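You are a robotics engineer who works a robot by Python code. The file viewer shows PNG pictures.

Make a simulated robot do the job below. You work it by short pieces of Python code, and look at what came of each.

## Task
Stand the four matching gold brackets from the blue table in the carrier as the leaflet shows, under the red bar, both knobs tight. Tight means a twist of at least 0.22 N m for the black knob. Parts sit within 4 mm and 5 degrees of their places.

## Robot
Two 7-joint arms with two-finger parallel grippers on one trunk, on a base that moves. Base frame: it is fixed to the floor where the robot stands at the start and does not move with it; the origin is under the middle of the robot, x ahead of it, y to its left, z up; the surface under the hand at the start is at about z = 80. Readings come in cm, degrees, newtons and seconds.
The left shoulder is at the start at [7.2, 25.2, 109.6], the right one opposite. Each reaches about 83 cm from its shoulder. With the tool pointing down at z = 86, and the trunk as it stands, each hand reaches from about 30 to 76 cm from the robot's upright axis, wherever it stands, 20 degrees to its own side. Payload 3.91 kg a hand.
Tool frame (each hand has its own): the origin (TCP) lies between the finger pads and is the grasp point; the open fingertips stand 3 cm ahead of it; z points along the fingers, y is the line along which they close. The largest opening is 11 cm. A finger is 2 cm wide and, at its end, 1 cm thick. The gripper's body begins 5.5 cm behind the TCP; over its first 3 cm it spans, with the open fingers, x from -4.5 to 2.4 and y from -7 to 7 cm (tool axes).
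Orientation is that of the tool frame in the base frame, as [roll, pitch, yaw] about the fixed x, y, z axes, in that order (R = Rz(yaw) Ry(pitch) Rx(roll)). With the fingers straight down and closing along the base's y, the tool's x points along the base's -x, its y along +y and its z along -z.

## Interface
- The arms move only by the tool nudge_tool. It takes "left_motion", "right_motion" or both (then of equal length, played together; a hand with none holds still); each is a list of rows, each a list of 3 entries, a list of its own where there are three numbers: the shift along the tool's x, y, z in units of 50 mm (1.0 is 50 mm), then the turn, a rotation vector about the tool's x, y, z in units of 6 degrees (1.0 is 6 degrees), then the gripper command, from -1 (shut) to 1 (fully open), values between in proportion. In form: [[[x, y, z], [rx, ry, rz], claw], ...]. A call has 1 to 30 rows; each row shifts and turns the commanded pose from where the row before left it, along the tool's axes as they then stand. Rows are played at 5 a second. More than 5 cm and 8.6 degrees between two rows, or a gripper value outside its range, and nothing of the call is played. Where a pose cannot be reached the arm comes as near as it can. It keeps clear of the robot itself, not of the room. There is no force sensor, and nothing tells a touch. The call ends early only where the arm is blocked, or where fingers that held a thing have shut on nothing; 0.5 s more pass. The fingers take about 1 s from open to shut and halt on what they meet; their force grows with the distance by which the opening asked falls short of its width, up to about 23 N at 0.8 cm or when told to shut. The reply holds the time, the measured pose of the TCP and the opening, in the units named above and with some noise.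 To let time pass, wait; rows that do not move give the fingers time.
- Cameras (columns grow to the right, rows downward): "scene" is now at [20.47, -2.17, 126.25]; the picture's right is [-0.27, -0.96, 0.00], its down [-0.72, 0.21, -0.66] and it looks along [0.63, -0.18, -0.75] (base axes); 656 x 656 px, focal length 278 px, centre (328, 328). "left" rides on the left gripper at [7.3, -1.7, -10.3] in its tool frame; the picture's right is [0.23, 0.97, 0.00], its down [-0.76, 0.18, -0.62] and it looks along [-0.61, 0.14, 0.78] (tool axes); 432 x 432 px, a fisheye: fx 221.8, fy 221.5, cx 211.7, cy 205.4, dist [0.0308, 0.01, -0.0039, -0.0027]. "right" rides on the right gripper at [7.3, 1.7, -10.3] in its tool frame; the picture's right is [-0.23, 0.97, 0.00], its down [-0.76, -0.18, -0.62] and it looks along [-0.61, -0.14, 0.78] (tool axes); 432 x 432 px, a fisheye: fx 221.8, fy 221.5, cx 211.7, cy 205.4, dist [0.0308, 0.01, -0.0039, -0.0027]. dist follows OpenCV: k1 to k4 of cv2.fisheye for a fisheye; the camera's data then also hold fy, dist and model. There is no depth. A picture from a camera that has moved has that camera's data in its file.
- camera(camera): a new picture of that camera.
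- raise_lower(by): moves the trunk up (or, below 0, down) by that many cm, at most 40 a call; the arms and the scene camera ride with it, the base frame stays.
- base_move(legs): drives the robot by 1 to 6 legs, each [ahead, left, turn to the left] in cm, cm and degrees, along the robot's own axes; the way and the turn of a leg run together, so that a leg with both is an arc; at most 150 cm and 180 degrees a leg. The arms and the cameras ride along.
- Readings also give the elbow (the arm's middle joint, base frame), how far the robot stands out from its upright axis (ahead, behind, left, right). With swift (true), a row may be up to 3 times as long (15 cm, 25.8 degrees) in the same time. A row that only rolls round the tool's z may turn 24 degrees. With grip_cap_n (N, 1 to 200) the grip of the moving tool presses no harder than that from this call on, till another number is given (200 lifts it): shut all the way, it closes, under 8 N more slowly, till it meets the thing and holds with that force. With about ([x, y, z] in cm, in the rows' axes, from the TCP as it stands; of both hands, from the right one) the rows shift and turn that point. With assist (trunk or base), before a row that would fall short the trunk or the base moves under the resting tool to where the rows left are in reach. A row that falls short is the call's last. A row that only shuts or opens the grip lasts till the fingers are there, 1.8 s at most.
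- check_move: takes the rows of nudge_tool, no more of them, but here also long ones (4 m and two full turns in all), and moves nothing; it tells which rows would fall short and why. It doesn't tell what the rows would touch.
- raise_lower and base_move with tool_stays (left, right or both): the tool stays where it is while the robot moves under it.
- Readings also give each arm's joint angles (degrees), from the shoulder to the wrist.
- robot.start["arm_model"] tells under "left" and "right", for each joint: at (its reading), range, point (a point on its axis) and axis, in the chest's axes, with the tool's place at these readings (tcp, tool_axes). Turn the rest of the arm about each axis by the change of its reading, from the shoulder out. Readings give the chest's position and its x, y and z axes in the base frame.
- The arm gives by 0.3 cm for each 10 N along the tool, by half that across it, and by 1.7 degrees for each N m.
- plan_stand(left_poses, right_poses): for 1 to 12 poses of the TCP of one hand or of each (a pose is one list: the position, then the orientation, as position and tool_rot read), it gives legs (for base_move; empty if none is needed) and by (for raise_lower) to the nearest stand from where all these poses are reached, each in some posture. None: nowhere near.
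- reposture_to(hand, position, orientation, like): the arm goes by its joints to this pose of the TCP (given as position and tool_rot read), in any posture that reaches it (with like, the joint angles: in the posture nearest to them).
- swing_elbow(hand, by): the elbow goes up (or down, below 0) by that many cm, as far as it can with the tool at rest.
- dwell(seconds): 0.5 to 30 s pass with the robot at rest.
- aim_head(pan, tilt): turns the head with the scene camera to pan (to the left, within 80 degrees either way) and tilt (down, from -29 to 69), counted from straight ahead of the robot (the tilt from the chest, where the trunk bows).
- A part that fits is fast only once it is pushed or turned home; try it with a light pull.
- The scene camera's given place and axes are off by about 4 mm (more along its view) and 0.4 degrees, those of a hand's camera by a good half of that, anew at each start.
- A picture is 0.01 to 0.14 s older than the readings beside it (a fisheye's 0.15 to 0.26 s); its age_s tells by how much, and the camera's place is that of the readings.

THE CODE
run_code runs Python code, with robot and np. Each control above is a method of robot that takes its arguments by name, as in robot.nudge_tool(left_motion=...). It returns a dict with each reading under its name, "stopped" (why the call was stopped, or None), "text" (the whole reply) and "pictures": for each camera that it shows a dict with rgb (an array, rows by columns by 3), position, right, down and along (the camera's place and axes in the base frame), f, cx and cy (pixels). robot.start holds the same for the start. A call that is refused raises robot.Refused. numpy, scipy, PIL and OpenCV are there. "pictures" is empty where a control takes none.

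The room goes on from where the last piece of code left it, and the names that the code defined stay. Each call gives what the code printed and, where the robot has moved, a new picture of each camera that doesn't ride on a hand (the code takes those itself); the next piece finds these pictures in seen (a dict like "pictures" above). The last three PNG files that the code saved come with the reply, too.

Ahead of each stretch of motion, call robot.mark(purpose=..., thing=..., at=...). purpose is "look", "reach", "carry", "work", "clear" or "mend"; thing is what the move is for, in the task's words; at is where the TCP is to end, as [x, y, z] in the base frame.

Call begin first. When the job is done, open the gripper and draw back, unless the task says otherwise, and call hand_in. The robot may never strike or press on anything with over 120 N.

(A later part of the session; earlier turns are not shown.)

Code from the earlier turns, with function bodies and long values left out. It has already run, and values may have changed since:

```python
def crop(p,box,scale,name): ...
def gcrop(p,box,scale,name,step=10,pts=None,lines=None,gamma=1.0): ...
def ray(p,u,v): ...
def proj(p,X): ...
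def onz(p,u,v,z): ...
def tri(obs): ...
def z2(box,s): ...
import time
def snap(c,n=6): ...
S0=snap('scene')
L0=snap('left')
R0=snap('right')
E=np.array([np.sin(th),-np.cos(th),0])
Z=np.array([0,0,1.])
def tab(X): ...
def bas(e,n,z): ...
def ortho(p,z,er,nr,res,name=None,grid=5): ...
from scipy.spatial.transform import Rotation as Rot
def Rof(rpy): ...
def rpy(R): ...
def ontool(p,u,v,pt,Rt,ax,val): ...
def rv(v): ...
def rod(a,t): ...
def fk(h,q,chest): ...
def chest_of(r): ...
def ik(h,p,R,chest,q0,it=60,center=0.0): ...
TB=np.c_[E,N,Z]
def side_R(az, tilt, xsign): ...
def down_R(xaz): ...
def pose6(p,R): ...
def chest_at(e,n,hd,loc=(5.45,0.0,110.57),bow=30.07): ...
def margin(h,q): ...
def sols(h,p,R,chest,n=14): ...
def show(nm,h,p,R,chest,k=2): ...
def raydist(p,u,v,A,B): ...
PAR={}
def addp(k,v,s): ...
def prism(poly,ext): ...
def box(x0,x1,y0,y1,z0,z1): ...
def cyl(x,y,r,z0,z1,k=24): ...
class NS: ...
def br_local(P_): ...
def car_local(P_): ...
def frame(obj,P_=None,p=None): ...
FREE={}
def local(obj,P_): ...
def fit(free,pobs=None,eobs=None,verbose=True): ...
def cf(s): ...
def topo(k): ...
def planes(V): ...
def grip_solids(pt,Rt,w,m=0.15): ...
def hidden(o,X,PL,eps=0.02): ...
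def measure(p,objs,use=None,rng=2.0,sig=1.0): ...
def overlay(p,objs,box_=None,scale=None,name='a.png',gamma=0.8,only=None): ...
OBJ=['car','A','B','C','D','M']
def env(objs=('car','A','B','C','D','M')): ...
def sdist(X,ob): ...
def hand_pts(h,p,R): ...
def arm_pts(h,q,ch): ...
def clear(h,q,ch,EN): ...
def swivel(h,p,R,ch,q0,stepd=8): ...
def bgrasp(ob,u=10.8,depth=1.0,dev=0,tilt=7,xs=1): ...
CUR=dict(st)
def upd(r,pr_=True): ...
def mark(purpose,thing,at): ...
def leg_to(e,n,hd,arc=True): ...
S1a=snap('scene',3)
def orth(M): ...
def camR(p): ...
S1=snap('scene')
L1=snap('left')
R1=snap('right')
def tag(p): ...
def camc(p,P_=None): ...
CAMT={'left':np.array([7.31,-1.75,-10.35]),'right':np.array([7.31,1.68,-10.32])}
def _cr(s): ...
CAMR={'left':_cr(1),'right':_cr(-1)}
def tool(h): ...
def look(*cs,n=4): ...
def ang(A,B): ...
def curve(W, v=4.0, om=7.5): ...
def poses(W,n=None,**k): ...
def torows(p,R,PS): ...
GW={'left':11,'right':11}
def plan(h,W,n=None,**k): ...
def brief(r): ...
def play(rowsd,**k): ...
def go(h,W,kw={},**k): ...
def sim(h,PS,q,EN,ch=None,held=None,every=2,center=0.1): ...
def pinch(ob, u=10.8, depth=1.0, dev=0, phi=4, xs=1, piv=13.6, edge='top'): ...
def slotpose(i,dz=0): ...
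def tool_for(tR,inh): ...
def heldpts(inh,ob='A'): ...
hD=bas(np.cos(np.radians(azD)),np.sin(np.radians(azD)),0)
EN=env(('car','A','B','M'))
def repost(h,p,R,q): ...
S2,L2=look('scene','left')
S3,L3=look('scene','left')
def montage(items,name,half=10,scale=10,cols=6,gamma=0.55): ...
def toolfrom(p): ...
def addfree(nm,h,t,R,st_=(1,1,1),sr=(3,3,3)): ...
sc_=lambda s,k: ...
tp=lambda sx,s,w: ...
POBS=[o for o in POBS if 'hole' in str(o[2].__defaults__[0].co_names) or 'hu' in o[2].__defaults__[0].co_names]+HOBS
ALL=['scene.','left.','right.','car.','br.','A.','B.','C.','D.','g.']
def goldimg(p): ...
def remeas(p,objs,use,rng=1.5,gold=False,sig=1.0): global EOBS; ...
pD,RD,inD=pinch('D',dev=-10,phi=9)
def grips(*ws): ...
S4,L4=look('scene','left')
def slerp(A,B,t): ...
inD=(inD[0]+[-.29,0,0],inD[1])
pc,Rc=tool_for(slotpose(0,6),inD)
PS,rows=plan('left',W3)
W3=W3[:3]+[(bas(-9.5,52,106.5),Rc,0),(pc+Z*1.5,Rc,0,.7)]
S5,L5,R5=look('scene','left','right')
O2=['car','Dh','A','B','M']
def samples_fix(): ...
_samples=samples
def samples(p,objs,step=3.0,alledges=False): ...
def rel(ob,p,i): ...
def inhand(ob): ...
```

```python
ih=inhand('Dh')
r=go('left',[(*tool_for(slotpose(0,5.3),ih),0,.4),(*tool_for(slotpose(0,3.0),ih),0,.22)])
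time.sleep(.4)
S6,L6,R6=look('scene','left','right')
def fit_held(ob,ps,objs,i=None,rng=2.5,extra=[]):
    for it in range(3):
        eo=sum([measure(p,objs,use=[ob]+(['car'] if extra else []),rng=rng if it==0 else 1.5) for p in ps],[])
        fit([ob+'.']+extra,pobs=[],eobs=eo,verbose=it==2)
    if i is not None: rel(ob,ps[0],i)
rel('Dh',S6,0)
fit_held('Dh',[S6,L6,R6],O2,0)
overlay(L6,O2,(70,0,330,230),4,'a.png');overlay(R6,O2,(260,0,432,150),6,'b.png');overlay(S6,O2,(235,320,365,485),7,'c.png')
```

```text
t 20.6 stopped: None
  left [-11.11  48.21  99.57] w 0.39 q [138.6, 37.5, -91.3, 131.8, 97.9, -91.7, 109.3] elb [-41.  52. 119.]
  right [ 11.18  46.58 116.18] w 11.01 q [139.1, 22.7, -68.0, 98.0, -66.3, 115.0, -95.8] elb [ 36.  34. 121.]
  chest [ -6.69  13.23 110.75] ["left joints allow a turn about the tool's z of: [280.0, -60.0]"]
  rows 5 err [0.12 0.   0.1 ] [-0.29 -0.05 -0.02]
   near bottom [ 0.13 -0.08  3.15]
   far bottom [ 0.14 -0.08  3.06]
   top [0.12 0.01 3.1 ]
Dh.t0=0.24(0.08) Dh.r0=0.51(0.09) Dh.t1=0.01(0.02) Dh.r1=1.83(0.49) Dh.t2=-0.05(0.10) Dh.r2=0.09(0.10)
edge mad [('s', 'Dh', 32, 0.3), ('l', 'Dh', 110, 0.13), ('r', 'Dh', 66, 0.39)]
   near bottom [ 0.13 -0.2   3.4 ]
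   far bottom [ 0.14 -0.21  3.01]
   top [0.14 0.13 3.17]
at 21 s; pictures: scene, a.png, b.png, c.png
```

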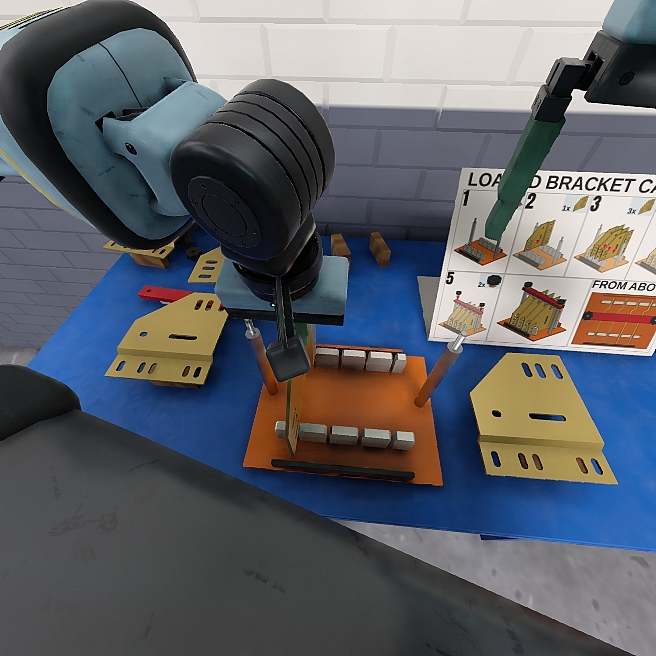

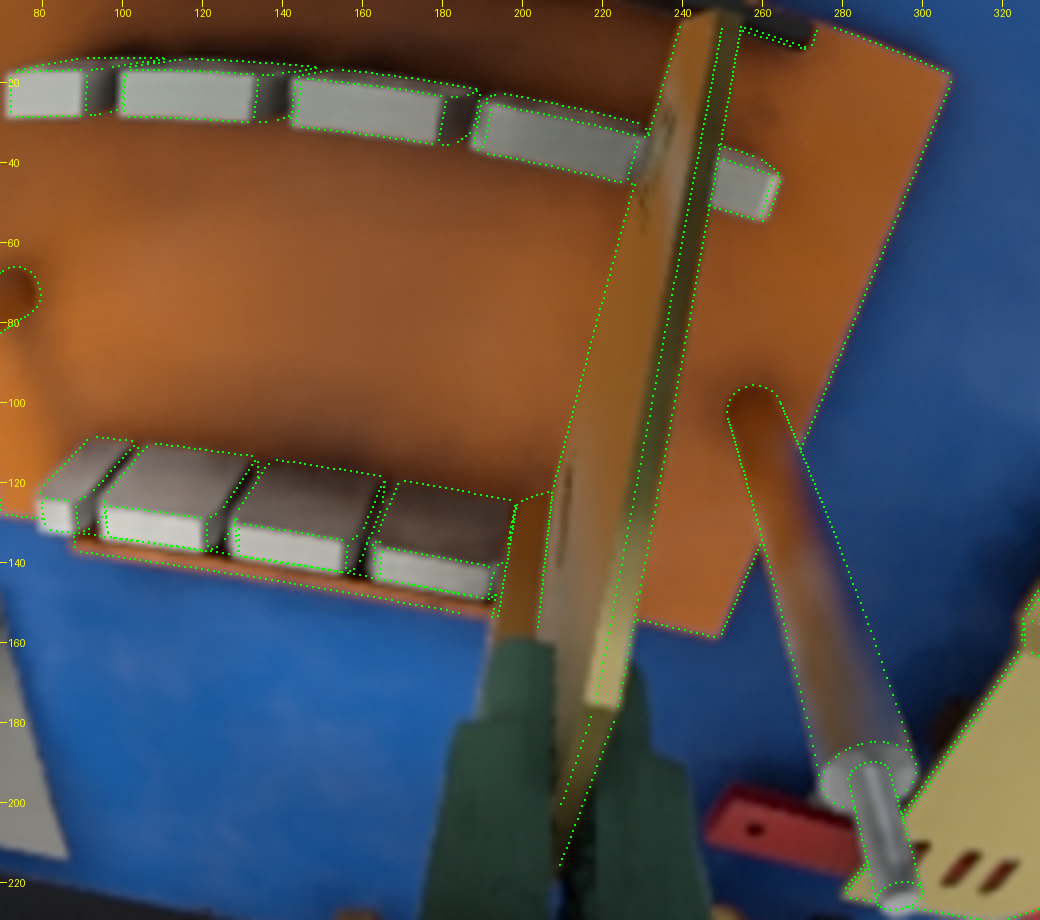

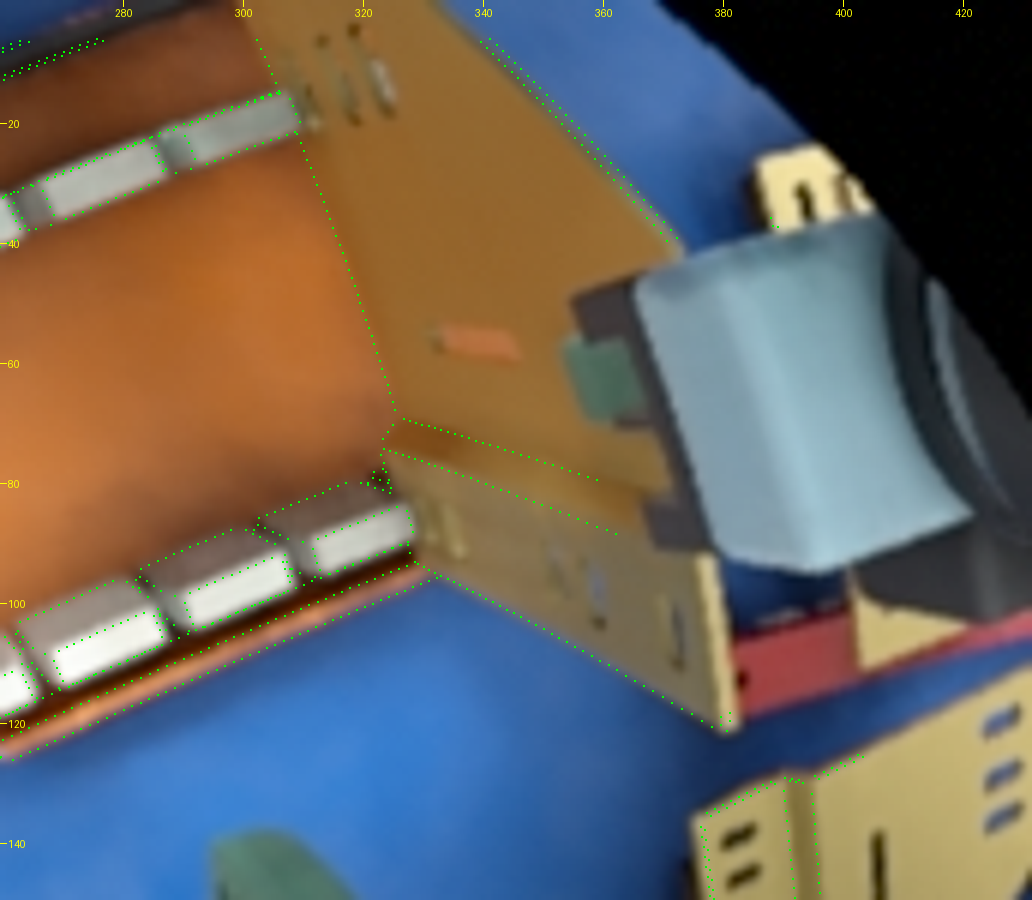

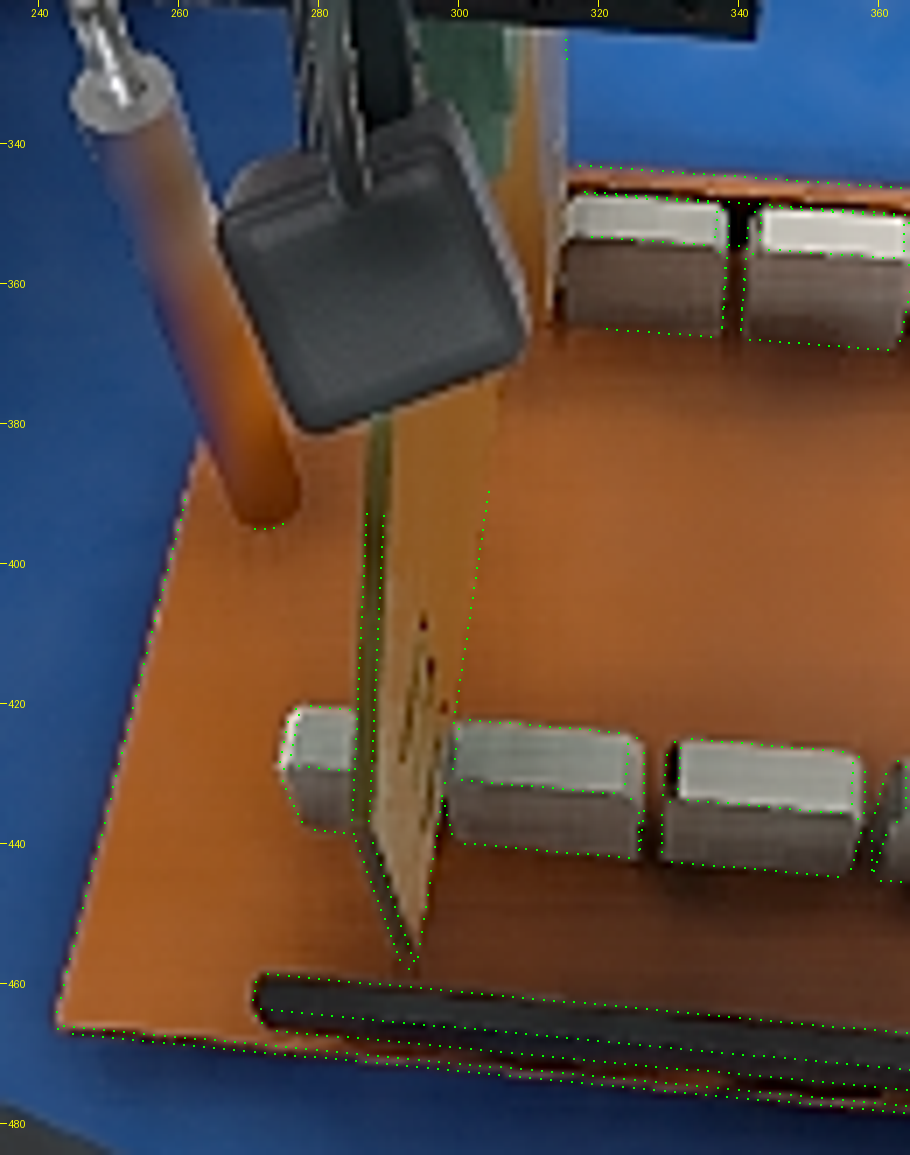

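```python
def bpt(ob,p,x):
    t,R=frame(ob,PAR,p);return proj(camc(p),t+R@np.array(cf(x)(PAR) if isinstance(x,str) else x))[0]
its=[(p,*bpt('Dh',p,x)) for p,x in [(S5,'(0,0,0)'),(S6,'(0,0,0)'),(S5,'(0,b.H-b.cw,0)'),(S6,'(0,b.H-b.cw,0)'),(L6,'(b.cu,b.H,0)'),(L4,'(b.cu,b.H,0)'),(L6,'(0,b.H-b.cw,0)'),(L4,'(0,b.H-b.cw,0)'),(R6,'(b.Lt,b.H,b.j)'),(R5,'(b.Lt,0,b.j)'),(L6,'(b.Ls,0,b.j+.15)'),(L4,'(b.Ls,0,b.j+.15)')]]
for i in its: print(np.round(i[1:],1),end=' ')
montage(its,'a.png',half=10,scale=14,cols=4,gamma=.8)
```

```text
[289.4 450.9] [293.  457.9] [280.1 424.7] [286.  438.1] [220.9 177.4] [220.9 177.4] [253.5  -0.1] [253.6  -0.1] [380.6 121.4] [338.2  96.6] [198.7 125. ] [198.7 125. ]
at 21 s; pictures: a.png
```

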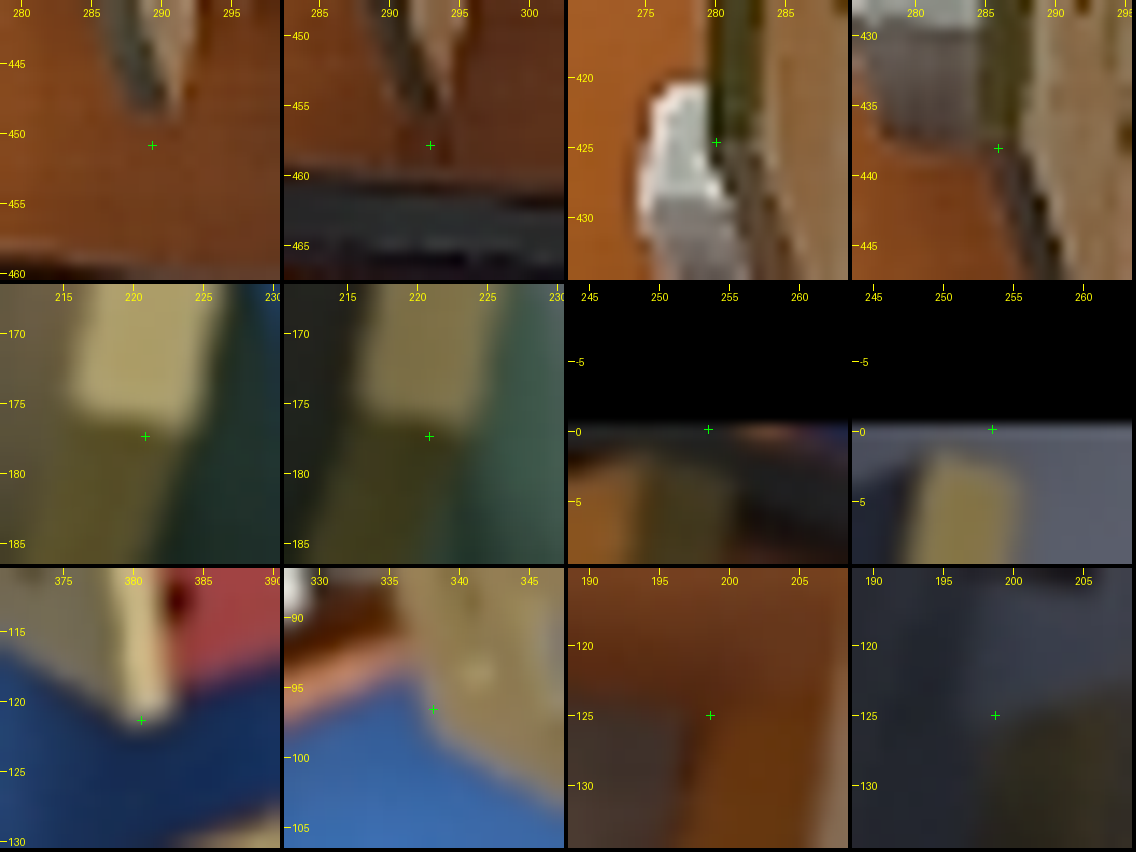

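```python
addp('br.t',.4,.01)
def po(p,ob,s,u,v,sg=.4): return (p,ob,cf(s),np.array([u,v]),sg)
POBS+=[po(L6,'Dh','(b.cu,b.H,0)',220.1,176),po(L6,'Dh','(0,b.H-b.cw,0)',252.3,2.3),po(S5,'Dh','(0,0,0)',289.5,448.9),po(S6,'Dh','(0,0,0)',292.8,456),po(S6,'Dh','(0,b.H-b.cw,0)',286.3,437.5,.8),po(R6,'Dh','(b.Lt,b.H,b.j)',381.2,122,.6)]
IM=[S0,L0,R0,S1a,S1,L1,R1,L2,L3]
for it in range(3):
    for p in IM: remeas(p,OBJ,['car','A','D'] if p is S1a else ['car','A','B','C','D'],2 if it==0 else 1.5,sig=2 if p is L2 else 1)
    remeas(L3,OBJ,['D'],4,gold=True)
    for p in(S5,L5,R5,S6,L6,R6): remeas(p,O2,['car','Dh','A','B'] if p['cam']=='left' else ['Dh'],2)
    fit(ALL+['Dh.'],verbose=it==2)
rel('Dh',S6,0)
```

```text
scene.t0=0.05(0.03) scene.r0=0.00(0.05) scene.t1=-0.07(0.04) scene.r1=-0.08(0.03) scene.t2=0.62(0.06) scene.r2=-0.10(0.02) left.t0=0.24(0.01) left.r0=0.13(0.09) left.t1=-0.29(0.04) left.r1=-0.16(0.10) left.t2=-0.40(0.04) left.r2=0.02(0.03) right.t0=-0.15(0.02) right.r0=-0.26(0.10) right.t1=-0.12(0.04) right.r1=0.01(0.10) right.t2=0.33(0.05) right.r2=0.41(0.04) car.e=-4.28(0.01) car.n=48.34(0.02) car.psi=0.26(0.03) car.z=81.01(0.04) car.hw=14.43(0.02) car.n0=-12.14(0.03) car.n1=9.24(0.03) car.b0=-11.78(0.03) car.b1=-11.13(0.03) car.hb=1.75(0.11) car.lb=10.02(0.04) car.nc=-7.17(0.01) car.fc=6.00(0.02) car.tc=1.22(0.01) car.hc=4.42(0.03) car.p=4.58(0.01) car.sw=0.48(0.03) car.st=1.10(0.04) car.hl=9.97(0.02) car.w0=8.28(0.04) car.w1=9.05(0.03) car.hwall=2.12(0.06) car.px=12.44(0.01) car.ph=16.60(0.03) car.pt=19.38(0.04) car.pr=0.89(0.01) car.sr=0.36(0.01) br.Lm=14.18(0.02) br.Ls=14.84(0.02) br.Lt=18.91(0.03) br.H=16.44(0.02) br.cu=7.88(0.04) br.cw=8.05(0.05) br.j=0.98(0.01) br.t=0.38(0.01) br.hu=10.97(0.05) br.hw=13.38(0.04) A.e=30.87(0.04) A.n=56.64(0.03) A.a=-88.94(0.09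) B.e=-27.28(0.03) B.n=65.58(0.04) B.a=-89.94(0.10) C.e=-45.10(0.10) C.n=95.55(0.08) C.a=-98.49(0.33) D.e=-15.95(0.04) D.n=89.14(0.07) D.a=19.54(0.23) br.z=85.80(0.02) scene.cx=-0.34(0.18) scene.cy=-0.42(0.23) scene.f=-0.16(0.12) left.cx=-0.55(0.40) left.cy=-0.31(0.33) left.f=-0.00(0.13) left.k=0.13(0.12) right.cx=-1.17(0.42) right.cy=-0.43(0.38) right.f=0.02(0.14) right.k=0.37(0.12) g.x=2.43(0.04) g.z=-6.43(0.05) g.a=4.64(0.03) g.b=2.55(0.02) g.tx=1.00(0.02) g.tz=3.16(0.06) g.dw=0.17(0.02) Dh.t0=0.20(0.04) Dh.r0=0.17(0.08) Dh.t1=-0.00(0.02) Dh.r1=1.01(0.22) Dh.t2=0.05(0.06) Dh.r2=-0.01(0.08)
pt rms 0.83
edge mad [('l', 'D', 91, 0.53), ('l', 'D', 168, 0.38), ('s', 'Dh', 75, 0.26), ('l', 'car', 471, 0.37), ('l', 'Dh', 104, 0.13), ('l', 'A', 22, 0.4), ('l', 'B', 156, 0.25), ('r', 'Dh', 68, 0.63), ('s', 'Dh', 26, 0.14), ('l', 'car', 619, 0.24), ('l', 'Dh', 105, 0.12), ('l', 'A', 14, 1.21), ('l', 'B', 153, 0.13), ('r', 'Dh', 63, 0.26)]
   near bottom [0.06 0.02 3.14]
   far bottom [0.   0.02 3.02]
   top [0.12 0.13 3.07]
at 21 s; pictures: none, as the robot has not moved
```

```python
p,R=tool('left')
r=go('left',[(p+bas(-.08,-.03,-3.1),R,0,.22)])
time.sleep(.4)
S7,L7,R7=look('scene','left','right');rel('Dh',S7,0)
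its=[(p,*bpt('Dh',p,x)) for p,x in [(S7,'(0,0,0)'),(L7,'(b.cu,b.H,0)'),(L7,'(0,b.H-b.cw,0)'),(R7,'(b.Lt,0,b.j)'),(S6,'(0,0,0)'),(L6,'(b.cu,b.H,0)'),(L6,'(0,b.H-b.cw,0)'),(R7,'(b.Lt,b.H,b.j)')]]
montage(its,'a.png',half=10,scale=14,cols=4,gamma=.8);overlay(R7,O2,(260,0,432,150),6,'b.png')
```

```text
t 21.9 stopped: None
  left [-11.22  48.11  96.65] w 0.39 q [136.7, 37.7, -94.9, 133.2, 93.4, -88.9, 110.3] elb [-41.  52. 117.]
  right [ 11.17  46.53 116.21] w 11.01 q [139.4, 22.6, -67.9, 97.8, -66.2, 115.2, -95.8] elb [ 36.  34. 121.]
  chest [ -6.74  13.12 110.51] ["left joints allow a turn about the tool's z of: [280.0, -60.0]"]
  rows 5 err [ 0.01 -0.05 -0.03] [-0.   -0.22 -0.02]
   near bottom [ 0.04 -0.06  0.01]
   far bottom [-0.01 -0.06 -0.11]
   top [ 0.04  0.04 -0.06]
at 22 s; pictures: scene, a.png, b.png
```

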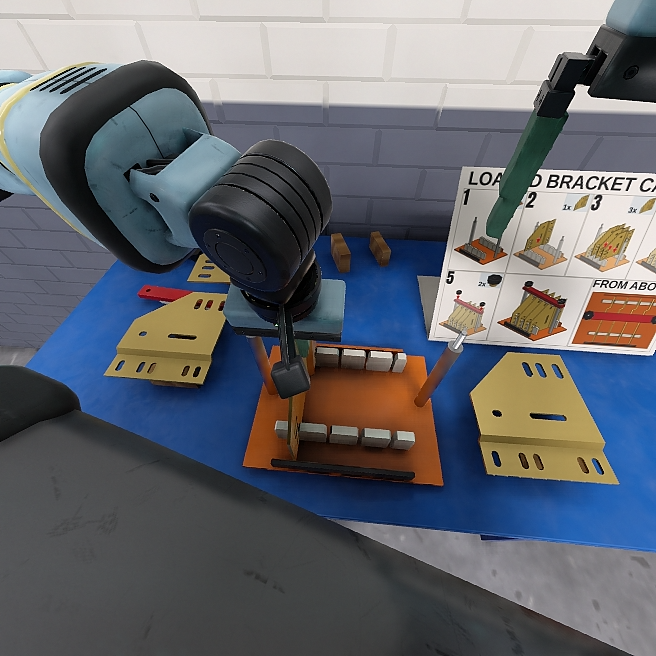

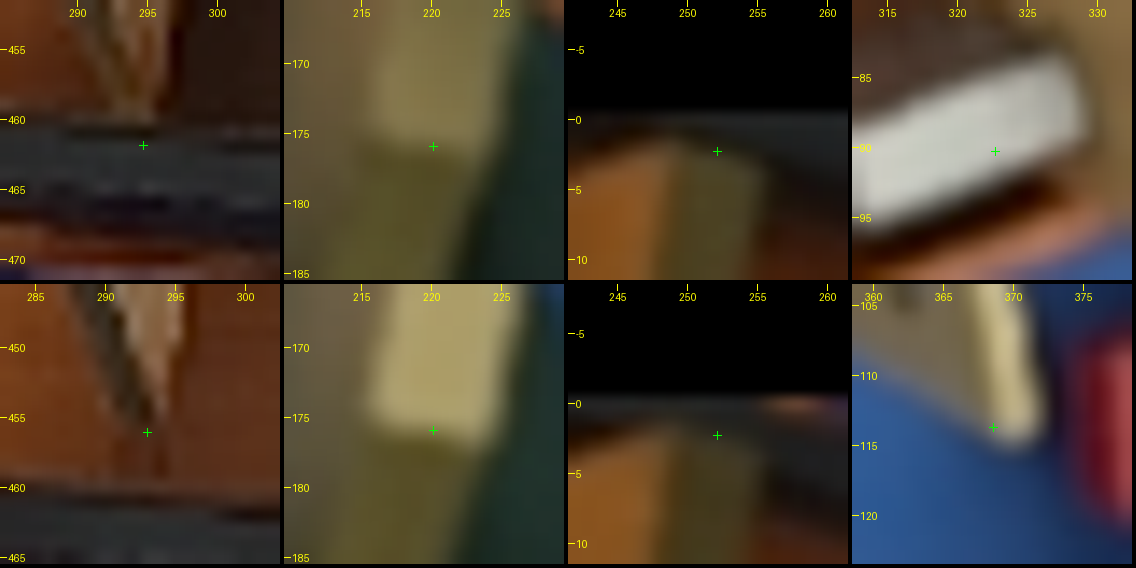

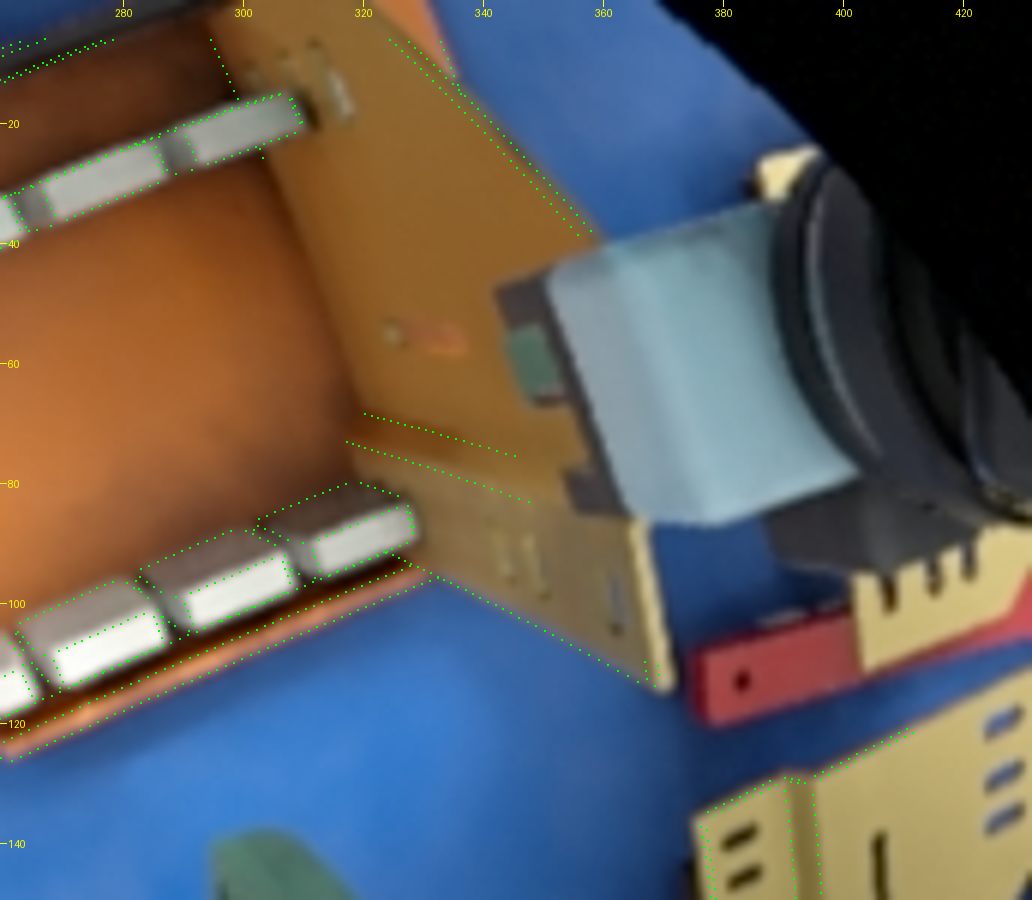

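```python
p,R=tool('left')
mark('clear','gold bracket',bas(-17,49,110))
GW['left']=2.2
PS,rows=plan('left',[(p+Z*5.5,R,2.2,.8),(bas(-15,49,110),R,3.6)])
r=play({'left':grips(2.2)+rows})
time.sleep(.4)
S8,L8,R8=look('scene','left','right')
addfree('s0',None,*slotpose(0),st_=(.3,.3,.5),sr=(1.5,1.5,1))
O3=['car','s0','A','B','M','C']
fit_held('s0',[S8,L8,R8],O3,0)
overlay(R8,O3,(260,0,432,150),6,'b.png');overlay(S8,O3,(235,300,465,495),5,'c.png')
def armobs(h):
    X,r_=arm_pts(h,CUR[h+'_joint angles'],chest_of(CUR));p,R=tool(h)
    vs=grip_solids(p,R,CUR[h+'_grip_width'])+[box(*(np.c_[x-rr*.85,x+rr*.85].ravel())) for x,rr in zip(X,r_) if rr>0]
    return ([planes(v) for v in vs],np.vstack([np.linspace(V[a],V[b],6) for V in vs for a,b,_,_ in topo(4)[1]]))
pB,RB,inB=pinch('B',dev=0,phi=4,u=10.6);ch=chest_of(CUR)
EN=env(('car','s0','A','M','C'));EN['other']=armobs('right')
for q in swivel('left',pB,RB,ch,[96,70,-95,90,-4,80,-33])[::3]: print(q.round(),tab(fk('left',q,ch)[2][3]).round())
```

```text
t 23.8 stopped: None
  left [-15.09  48.61 109.99] w 3.63 q [149.4, 44.0, -83.2, 126.3, 112.7, -100.8, 99.8] elb [-45.  48. 122.]
  right [ 11.18  46.54 116.18] w 11.01 q [139.3, 22.7, -67.9, 97.8, -66.2, 115.2, -95.8] elb [ 36.  34. 121.]
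  chest [ -6.73  13.13 110.54] ["left joints allow a turn about the tool's z of: [270.0, -80.0]"]
s0.t0=0.41(0.11) s0.r0=0.01(0.20) s0.t1=0.09(0.05) s0.r1=-0.72(0.49) s0.t2=-0.20(0.11) s0.r2=-0.00(0.14)
edge mad [('s', 's0', 99, 0.3), ('l', 's0', 85, 0.39), ('r', 's0', 56, 0.23)]
   near bottom [-0.2   0.37 -0.2 ]
   far bottom [-0.2   0.37  0.03]
   top [-0.14  0.17 -0.07]
[ 134.   92. -143.   87.    4.   80.  -39.] [-63.  31. 107.]
[ 117.   92. -127.   87.    6.   80.  -40.] [-63.  31. 108.]
[ 100.   91. -110.   87.    6.   80.  -41.] [-62.  31. 108.]
[ 82.  91. -93.  87.   7.  80. -41.] [-62.  31. 108.]
[ 65.  91. -77.  87.   7.  80. -41.] [-62.  32. 108.]
[ 48.  92. -60.  87.   8.  80. -42.] [-62.  32. 108.]
[ 31.  92. -44.  87.   9.  81. -43.] [-62.  32. 109.]
[ 13.  93. -27.  87.  10.  81. -44.] [-62.  32. 109.]
[ -5.  97. -15.  87.  16.  82. -49.] [-61.  34. 111.]
[-17. 108. -15.  87.  28.  86. -59.] [-59.  38. 114.]
[-26. 119. -20.  87.  41.  94. -70.] [-56.  43. 116.]
[-35. 130. -27.  87.  53. 103. -79.] [-51.  47. 116.]
[-44. 141. -35.  87.  64. 115. -87.] [-46.  51. 114.]
at 24 s; pictures: scene, b.png, c.png
```

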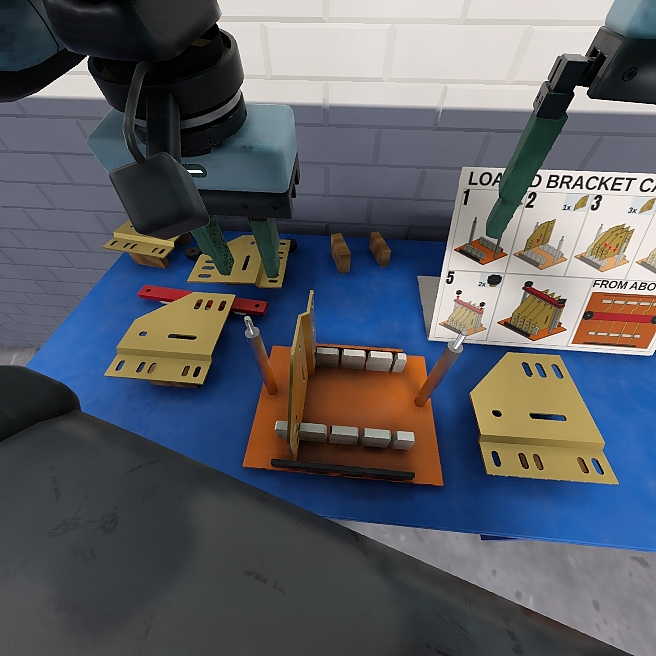

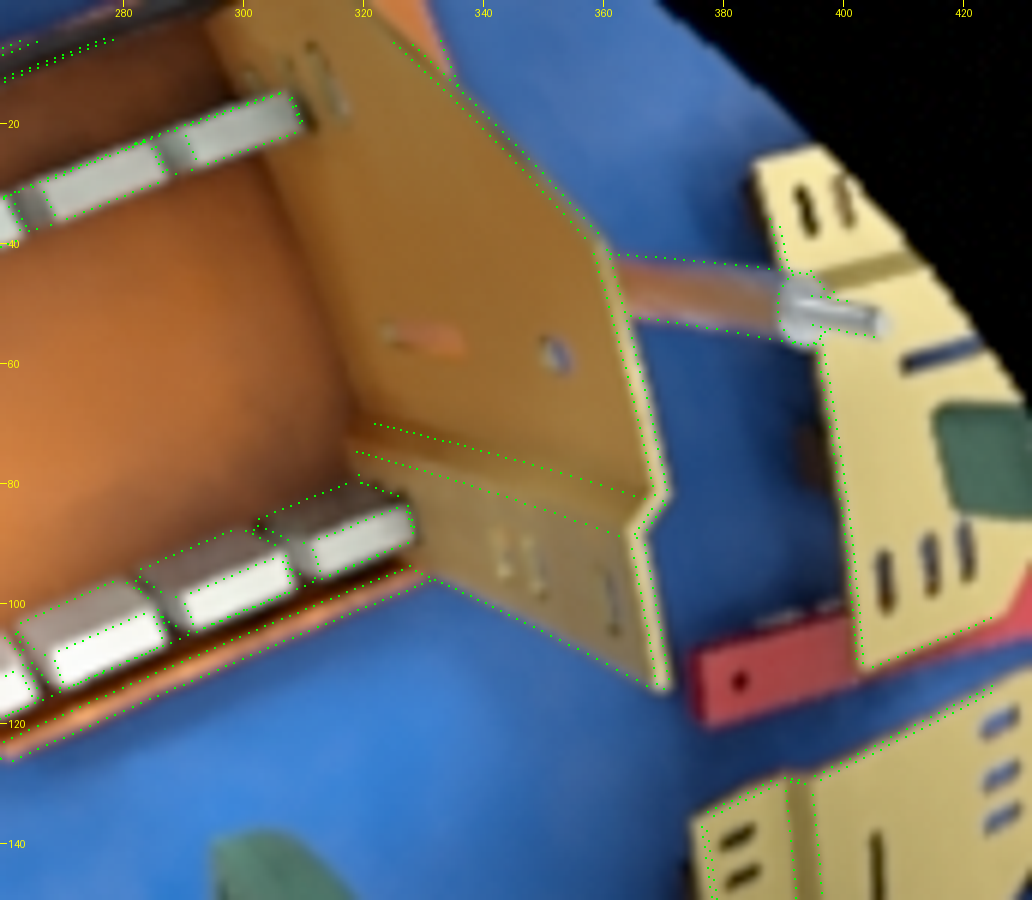

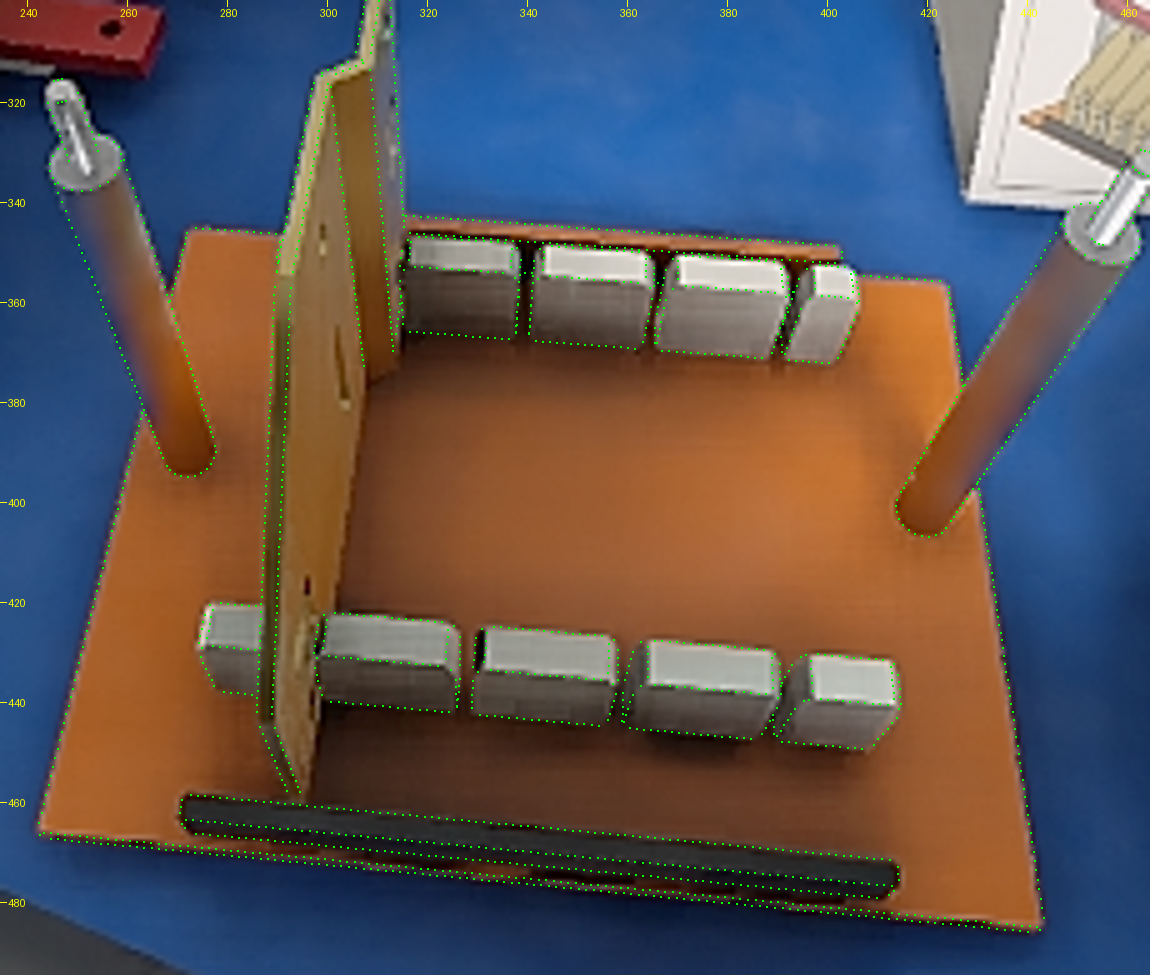

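```python
pB,RB,inB=pinch('B',dev=5,phi=4,u=10.6);azB=PAR['B.a']+95;hB=bas(np.cos(np.radians(azB)),np.sin(np.radians(azB)),0)
p0=bas(-44,55,108.5);Rp0=side_R(azB+12,22,1)
q0,e,ps=ik('left',p0,Rp0,ch,[125,55,-95,95,-25,75,-20]);print(q0,e,tab(ps[3]))
WB=[(pB-6*hB+Z*6,side_R(azB,10,1),4),(pB-6*hB+Z*.1,side_R(azB,6,1),4),(pB,RB,4,.6)]
q=sim('left',poses([(p0,Rp0,3.6)]+WB),q0,EN,center=.02)
pc,Rc=tool_for(slotpose(1,7),inB)
qc,e,_=ik('left',pc+Z*8,Rc,ch,[145,28,-85,118,-70,92,-75]);print(qc,e)
Rm=[fk('left',q+(qc-q)*t,ch)[1] for t in(.25,.5,.75)]
for R in Rm: print((TB.T@R).T.ravel())
print([tab(fk('left',q+(qc-q)*t,ch)[0]) for t in(.25,.5,.75)])
WB2=[(pB+Z*5,RB,0,.7),(bas(-36,59,104),Rm[0],0),(bas(-26,61,113),Rm[1],0),(bas(-14,57,116),Rm[2],0),(pc+bas(0,1,10),slerp(Rm[2],Rc,.8),0),(pc+Z*4,Rc,0),(pc,Rc,0,.7)]
q=sim('left',poses([(pB,RB,0)]+WB2),q,EN,held=heldpts(inB),center=.02)
```

```text
[131.03 112.36 -86.14 109.26 -29.64  70.19  25.71] 3.4503118316863195e-05 [-63.98  20.12 107.86]
0 [-45.1  54.9 106.4] [130. 112. -90. 106. -26.  72.  18.] e0.0 elb [-64.  20. 108.] {} 
2 [-47.8  54.5  98.9] [ 127.  109. -104.   96.  -16.   80.   -5.] e0.0 elb [-64.  22. 108.] {} 
4 [-48.7  54.4  91. ] [ 121.  102. -119.   86.   -5.   83.  -27.] e0.0 elb [-64.  26. 108.] {} 
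6 [-46.5  54.6  86.7] [ 113.   95. -124.   84.    7.   82.  -41.] e0.0 elb [-63.  29. 108.] {'table': 1.4} 
8 [-42.7  55.   86.7] [ 108.   94. -119.   90.    8.   76.  -42.] e0.0 elb [-63.  30. 108.] {'table': 1.3} 
[146.05  28.85 -83.05 107.68 -56.93 100.03 -80.93] 1.8502669876018672e-05
[ 0.45  0.74  0.49 -0.11 -0.5   0.86  0.88 -0.45 -0.14]
[ 0.67  0.04  0.74 -0.51 -0.71  0.49  0.55 -0.71 -0.45]
[ 0.47 -0.68  0.57 -0.86 -0.49  0.13  0.19 -0.55 -0.81]
[array([-29.47,  56.06,  93.58]), array([-20.1 ,  54.07,  99.89]), array([-13.05,  51.41, 105.54])]
0 [-42.7  55.   88.4] [ 107.   96. -115.   92.    7.   75.  -38.] e0.0 elb [-63.  29. 109.] {'table': 3.0} held M 3.6
2 [-42.2  55.4  94.7] [ 108.  100. -104.   96.    2.   76.  -29.] e0.0 elb [-64.  27. 109.] {} held M 8.9
4 [-40.2  56.8  98.7] [109.  94. -97.  93.  -2.  84. -30.] e0.0 elb [-63.  30. 109.] {} held car 8.6
6 [-38.   58.1 101.5] [111.  87. -91.  88.  -6.  92. -33.] e0.0 elb [-61.  34. 109.] {} held car 7.3
8 [-35.4  59.2 104.7] [114.  80. -86.  84. -10.  98. -35.] e0.0 elb [-59.  38. 109.] {} held car 5.8
10 [-32.4  59.9 108.2] [118.  72. -81.  81. -14. 104. -38.] e0.0 elb [-57.  42. 109.] {} held car 5.2
12 [-29.1  60.5 111.1] [122.  63. -78.  77. -19. 110. -42.] e0.0 elb [-53.  46. 111.] {} held car 4.8
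14 [-25.6  61.  113.2] [126.  54. -77.  74. -25. 115. -49.] e0.0 elb [-50.  49. 113.] {} held car 4.2
16 [-21.6  60.5 114.6] [135.  48. -85.  73. -27. 115. -60.] e0.0 elb [-46.  50. 116.] {} held car 3.2
18 [-17.5  59.  115.6] [138.  42. -84.  76. -33. 114. -67.] e0.0 elb [-43.  51. 118.] {} held car 2.8
20 [-13.7  56.8 116. ] [141.  37. -84.  81. -38. 112. -73.] e0.0 elb [-41.  51. 120.] {} held s0 3.4
22 [ -9.9  53.3 115.5] [144.  33. -83.  89. -44. 108. -76.] e0.0 elb [-39.  51. 122.] {} held s0 0.7
24 [ -6.9  49.7 114. ] [146.  29. -83.  99. -50. 103. -78.] e0.0 elb [-37.  51. 123.] {'other': 5.4} held s0 3.0
26 [ -6.6  48.1 108. ] [143.  30. -85. 111. -60.  97. -80.] e0.0 elb [-37.  52. 122.] {'other': 4.6} held s0 3.5
28 [ -6.6  48.  103.4] [139.  31. -88. 115. -65.  93. -79.] e0.0 elb [-37.  53. 119.] {'other': 4.8} held car 2.6
at 24 s; pictures: none, as the robot has not moved
```

```python
qB=ik('left',pB,RB,ch,[100,88,-105,90,4,76,-40])[0]
WB2=[(pB+Z*5,RB,0,.7),(bas(-37,55.5,104),Rm[0],0),(bas(-26,55,114.5),Rm[1],0),(bas(-12,52,117),Rm[2],0),(pc+bas(-.5,.5,10),slerp(Rm[2],Rc,.7),0),(pc+Z*4,Rc,0),(pc,Rc,0,.7)]
q=sim('left',poses([(pB,RB,0)]+WB2),qB,EN,held=heldpts(inB),center=.02)
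p0=bas(-43,59,108);Rp0=side_R(azB+5,22,1)
q0,e,ps=ik('left',p0,Rp0,ch,[120,75,-85,90,-22,90,0]);print(q0,e,tab(ps[3]))
q=sim('left',poses([(p0,Rp0,3.6)]+WB),q0,EN,center=.02)
```

```text
0 [-42.7  55.   88.3] [  96.   96. -105.   92.    8.   75.  -40.] e0.0 elb [-63.  29. 109.] {'table': 3.0} held M 3.6
2 [-42.3  55.   94.6] [ 98. 100. -96.  97.   4.  76. -31.] e0.0 elb [-64.  27. 110.] {} held M 9.0
4 [-40.7  55.2  98.5] [101.  97. -90.  95.  -1.  84. -32.] e0.0 elb [-63.  29. 110.] {} held car 8.6
6 [-38.9  55.4 101.3] [103.  92. -84.  94.  -6.  91. -34.] e0.0 elb [-62.  32. 109.] {} held car 6.9
8 [-36.6  55.5 104.6] [106.  86. -79.  92. -10.  97. -35.] e0.0 elb [-61.  35. 109.] {} held car 5.4
10 [-33.5  55.5 108.6] [111.  80. -74.  92. -14. 101. -35.] e0.0 elb [-59.  38. 109.] {} held car 6.1
12 [-29.9  55.3 112.2] [117.  71. -70.  91. -17. 105. -36.] e0.0 elb [-57.  42. 110.] {} held car 6.8
14 [-25.8  55.  114.6] [121.  62. -68.  91. -22. 108. -39.] e0.0 elb [-53.  46. 111.] {} held car 5.0
16 [-21.   54.3 115.8] [126.  53. -68.  90. -27. 110. -45.] e0.0 elb [-49.  49. 113.] {} held car 2.2
18 [-16.1  53.3 116.7] [130.  44. -69.  90. -33. 110. -51.] e0.0 elb [-45.  51. 115.] {} held car -0.3
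20 [-12.  52. 117.] [134.  37. -70.  90. -38. 111. -58.] e0.0 elb [-41.  52. 118.] {} held s0 2.4
22 [ -9.1  50.2 116.1] [138.  32. -72.  94. -44. 109. -65.] e0.0 elb [-38.  52. 119.] {} held s0 1.3
24 [ -7.1  48.6 113.7] [140.  29. -75. 101. -52. 106. -72.] e0.0 elb [-36.  52. 121.] {'other': 5.5} held s0 2.6
26 [ -6.6  48.1 108. ] [138.  29. -79. 111. -63. 101. -78.] e0.0 elb [-36.  53. 120.] {'other': 4.6} held s0 3.5
28 [ -6.6  48.  103.4] [135.  30. -83. 115. -67.  96. -77.] e0.0 elb [-37.  53. 118.] {'other': 4.8} held car 2.6
[122.34 102.46 -82.23  99.53 -25.36  73.74  18.12] 1.4304773525115177e-05 [-63.75  25.72 109.78]
0 [-44.1  58.1 106.3] [121. 104. -85.  99. -22.  75.  13.] e0.0 elb [-64.  25. 110.] {} 
2 [-47.2  55.6 100.3] [117. 107. -95.  95. -14.  79.  -5.] e0.0 elb [-64.  23. 110.] {} 
4 [-48.6  54.4  93.3] [ 112.  104. -107.   89.   -5.   82.  -24.] e0.0 elb [-64.  25. 109.] {} 
6 [-48.3  54.5  86.7] [ 105.   95. -117.   81.    7.   85.  -41.] e0.0 elb [-63.  29. 108.] {'table': 1.5} 
8 [-44.   54.8  86.7] [ 102.   94. -113.   88.    9.   78.  -42.] e0.0 elb [-63.  30. 108.] {'table': 1.3} 
9 [-42.7  55.   86.7] [ 100.   94. -111.   90.    9.   76.  -42.] e0.0 elb [-63.  30. 108.] {'table': 1.3}
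at 24 s; pictures: none, as the robot has not moved
```

```python
mark('reach','gold bracket',pB)
r=repost('left',p0,Rp0,q0)
PS,rows=plan('left',WB);c=robot.check_move(left_motion=rows)['text'];print(c)
if c.startswith('every') and not r['stopped']:
    r=go('left',WB[:2])
time.sleep(.4)
S9,L9=look('scene','left')
overlay(L9,O3,(0,0,432,432),2.5,'a.png')
```

```text
t 28.9 stopped: None
  left [-43.09  58.99 107.97] w 3.63 q [118.3, 102.6, -79.3, 99.3, -24.3, 73.4, 17.2] elb [-64.  26. 110.]
  right [ 11.19  46.55 116.19] w 11.01 q [139.2, 22.6, -67.8, 97.9, -66.3, 115.2, -95.7] elb [ 36.  34. 121.]
  chest [ -6.74  13.24 110.63] []
every row is in reach
t 30.7 stopped: None
  left [-48.92  54.55  86.78] w 3.88 q [105.7, 94.6, -117.2, 79.4, 6.3, 85.7, -40.7] elb [-63.  30. 108.]
  right [ 11.17  46.56 116.19] w 11.01 q [139.2, 22.6, -67.8, 97.9, -66.3, 115.2, -95.7] elb [ 36.  34. 121.]
  chest [ -6.75  13.25 110.63] ["left joints allow a turn about the tool's z of: [130.0, -210.0]"]
  rows 7 err [-0.08  0.16  0.14] [ 0.56  0.04 -0.35]
at 31 s; pictures: scene, a.png
```

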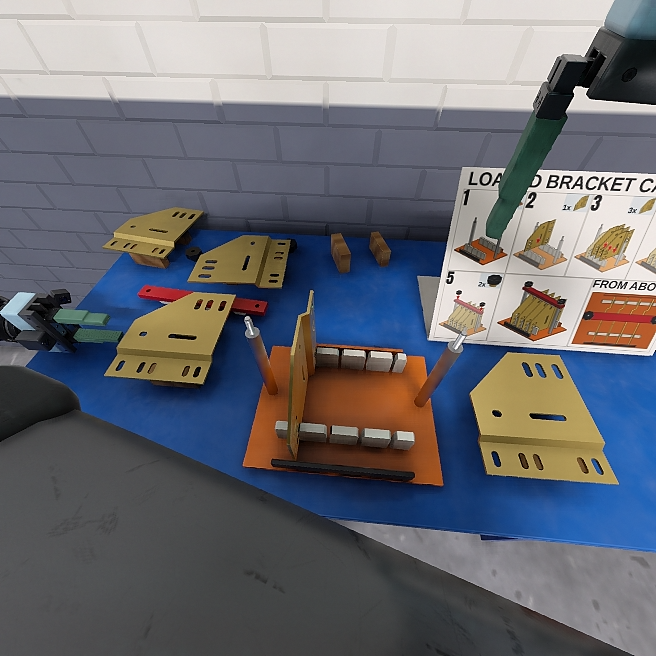

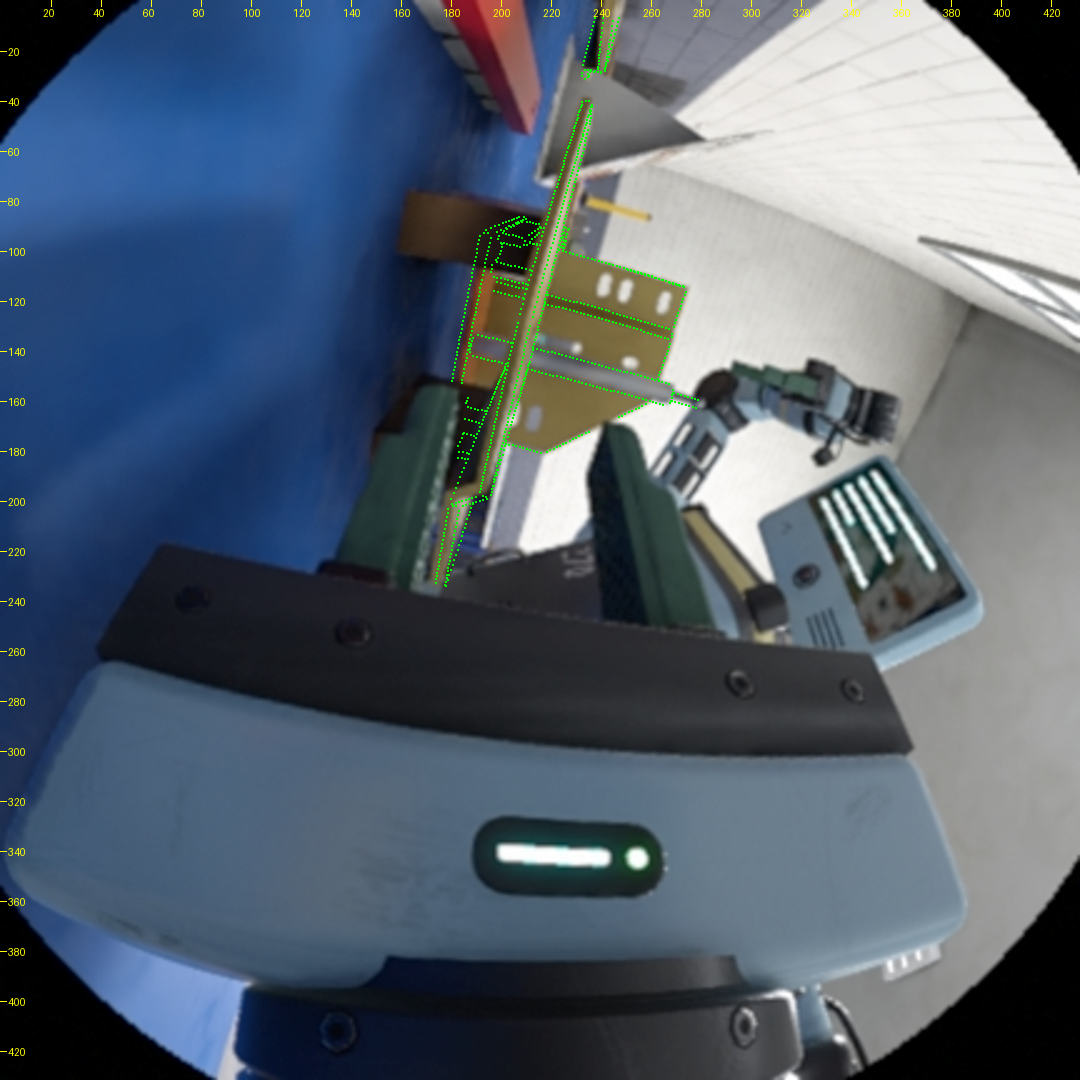

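```python
PS,rows=plan('left',[(pB,RB,4,.6)])
r=play({'left':rows+grips(1.8,0)})
time.sleep(.4)
S10,L10=look('scene','left');p,R=S10['tool']['left'];print(tab(p-pB),ang(R,RB))
def actual_in(inh,pg,Rg,p,R):
    t=pg+Rg@inh[0];Q=Rg@inh[1];ry=Rot.from_matrix(R.T@Rg).as_rotvec()[1];d=R.T@(pg-p);d[1]=0;Y=rv([0,ry,0]);return (d+Y@inh[0],Y@inh[1])
inB2=actual_in(inB,pB,RB,p,R)
addfree('Bh','left',*inB2,st_=(.2,.05,.2),sr=(.5,.7,.5))
O4=['car','s0','A','Bh','M','C']
its=[(p_,*bpt('Bh',p_,x)) for p_,x in [(L10,'(b.cu,b.H,0)'),(L10,'(0,b.H-b.cw,0)'),(S10,'(0,0,-.2)'),(S10,'(b.Lt,0,b.j)')]]
montage(its,'a.png',half=10,scale=14,cols=4,gamma=.8);print([np.round(i[1:],1) for i in its])
d=ray(camc(L9),352,182);o=camc(L9)['position'];print('head',[tab(o+d*(e-o@E)/(d@E)) for e in(-12,0,6)])
pc,Rc=tool_for(slotpose(1,6),inB2)
WB2=[(pB+Z*5,RB,0,.7),(bas(-35,55,104),slerp(RB,Rm[0],.7),0),(bas(-22,54,113),slerp(Rm[0],Rm[1],.4),0),(bas(-9,51,117),slerp(Rm[1],Rm[2],.3),0),(pc+bas(.5,0,14),slerp(Rm[2],Rc,.55),0),(pc+Z*7,Rc,0),(pc,Rc,0,.7)]
PS,rows=plan('left',WB2);print(len(rows),robot.check_move(left_motion=rows[:30])['text'])
q=sim('left',PS,CUR['left_joint angles'],EN,held=heldpts(inB),center=.02)
```

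```text
t 32.9 stopped: None
  left [-42.8   55.15  86.52] w 0.38 q [104.3, 93.5, -116.0, 89.5, 9.1, 76.1, -42.3] elb [-63.  30. 108.]
  right [ 11.17  46.54 116.2 ] w 11.01 q [139.2, 22.6, -67.8, 97.9, -66.3, 115.2, -95.7] elb [ 36.  34. 121.]
  chest [ -6.75  13.23 110.63] ["left joints allow a turn about the tool's z of: [130.0, -210.0]"]
[0.01 0.11 0.01] 0.2961394019060895
[array([220.1, 168.7]), array([239.,  35.]), array([234.9, 294.5]), array([201.7, 383.8])]
head [array([-12.  ,  47.67, 122.53]), array([ -0.  ,  44.2 , 131.55]), array([  6.  ,  42.47, 136.07])]
30 every row is in reach
0 [-42.7  55.1  88.4] [ 104.   96. -112.   92.    7.   75.  -39.] e0.0 elb [-63.  29. 109.] {'table': 3.0} held M 3.5
2 [-41.9  54.9  94.7] [ 105.  101. -102.   98.    2.   75.  -29.] e0.0 elb [-64.  27. 110.] {} held M 9.0
4 [-38.6  55.   99.9] [107.  98. -94. 100.  -2.  80. -28.] e0.0 elb [-63.  29. 110.] {} held car 6.6
6 [-34.7  55.  104.4] [110.  92. -87. 101.  -6.  83. -28.] e0.0 elb [-62.  32. 109.] {} held car 3.6
8 [-28.8  54.7 109.2] [115.  83. -80. 103.  -9.  84. -26.] e0.0 elb [-60.  37. 109.] {} held car 4.2
10 [-22.5  54.1 112.8] [119.  71. -75. 102. -13.  85. -25.] e0.0 elb [-57.  42. 110.] {} held car 5.4
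12 [-16.8  53.1 114.9] [122.  59. -73.  99. -18.  87. -28.] e0.0 elb [-52.  47. 111.] {} held other 4.5
14 [-11.6  52.  116.5] [126.  47. -71.  95. -23.  90. -31.] e0.0 elb [-46.  51. 113.] {} held other 3.7
16 [ -8.8  50.8 117. ] [129.  39. -71.  93. -28.  95. -38.] e0.0 elb [-42.  52. 115.] {} held other 4.1
18 [ -7.6  49.7 117. ] [132.  34. -71.  92. -33. 100. -45.] e0.0 elb [-39.  53. 117.] {} held s0 3.9
20 [ -6.7  48.7 116.8] [135.  30. -71.  93. -38. 104. -53.] e0.0 elb [-37.  53. 119.] {} held s0 3.8
22 [ -6.2  48.1 116.6] [139.  27. -72.  95. -44. 107. -61.] e0.0 elb [-36.  53. 120.] {'other': 5.1} held s0 4.0
24 [ -6.2  47.9 115.5] [142.  27. -74.  99. -50. 107. -71.] e0.0 elb [-35.  52. 122.] {'other': 4.3} held s0 4.0
26 [ -6.6  47.9 109.7] [140.  29. -78. 110. -61. 102. -78.] e0.0 elb [-36.  53. 120.] {'other': 4.5} held s0 3.5
28 [ -6.6  47.9 104.1] [136.  30. -83. 115. -66.  96. -77.] e0.0 elb [-37.  53. 118.] {'other': 4.8} held car 3.2
29 [ -6.6  47.9 102.4] [135.  31. -85. 116. -68.  95. -77.] e0.0 elb [-37.  53. 117.] {'other': 4.9} held car 1.6
at 33 s; pictures: scene, a.png
```

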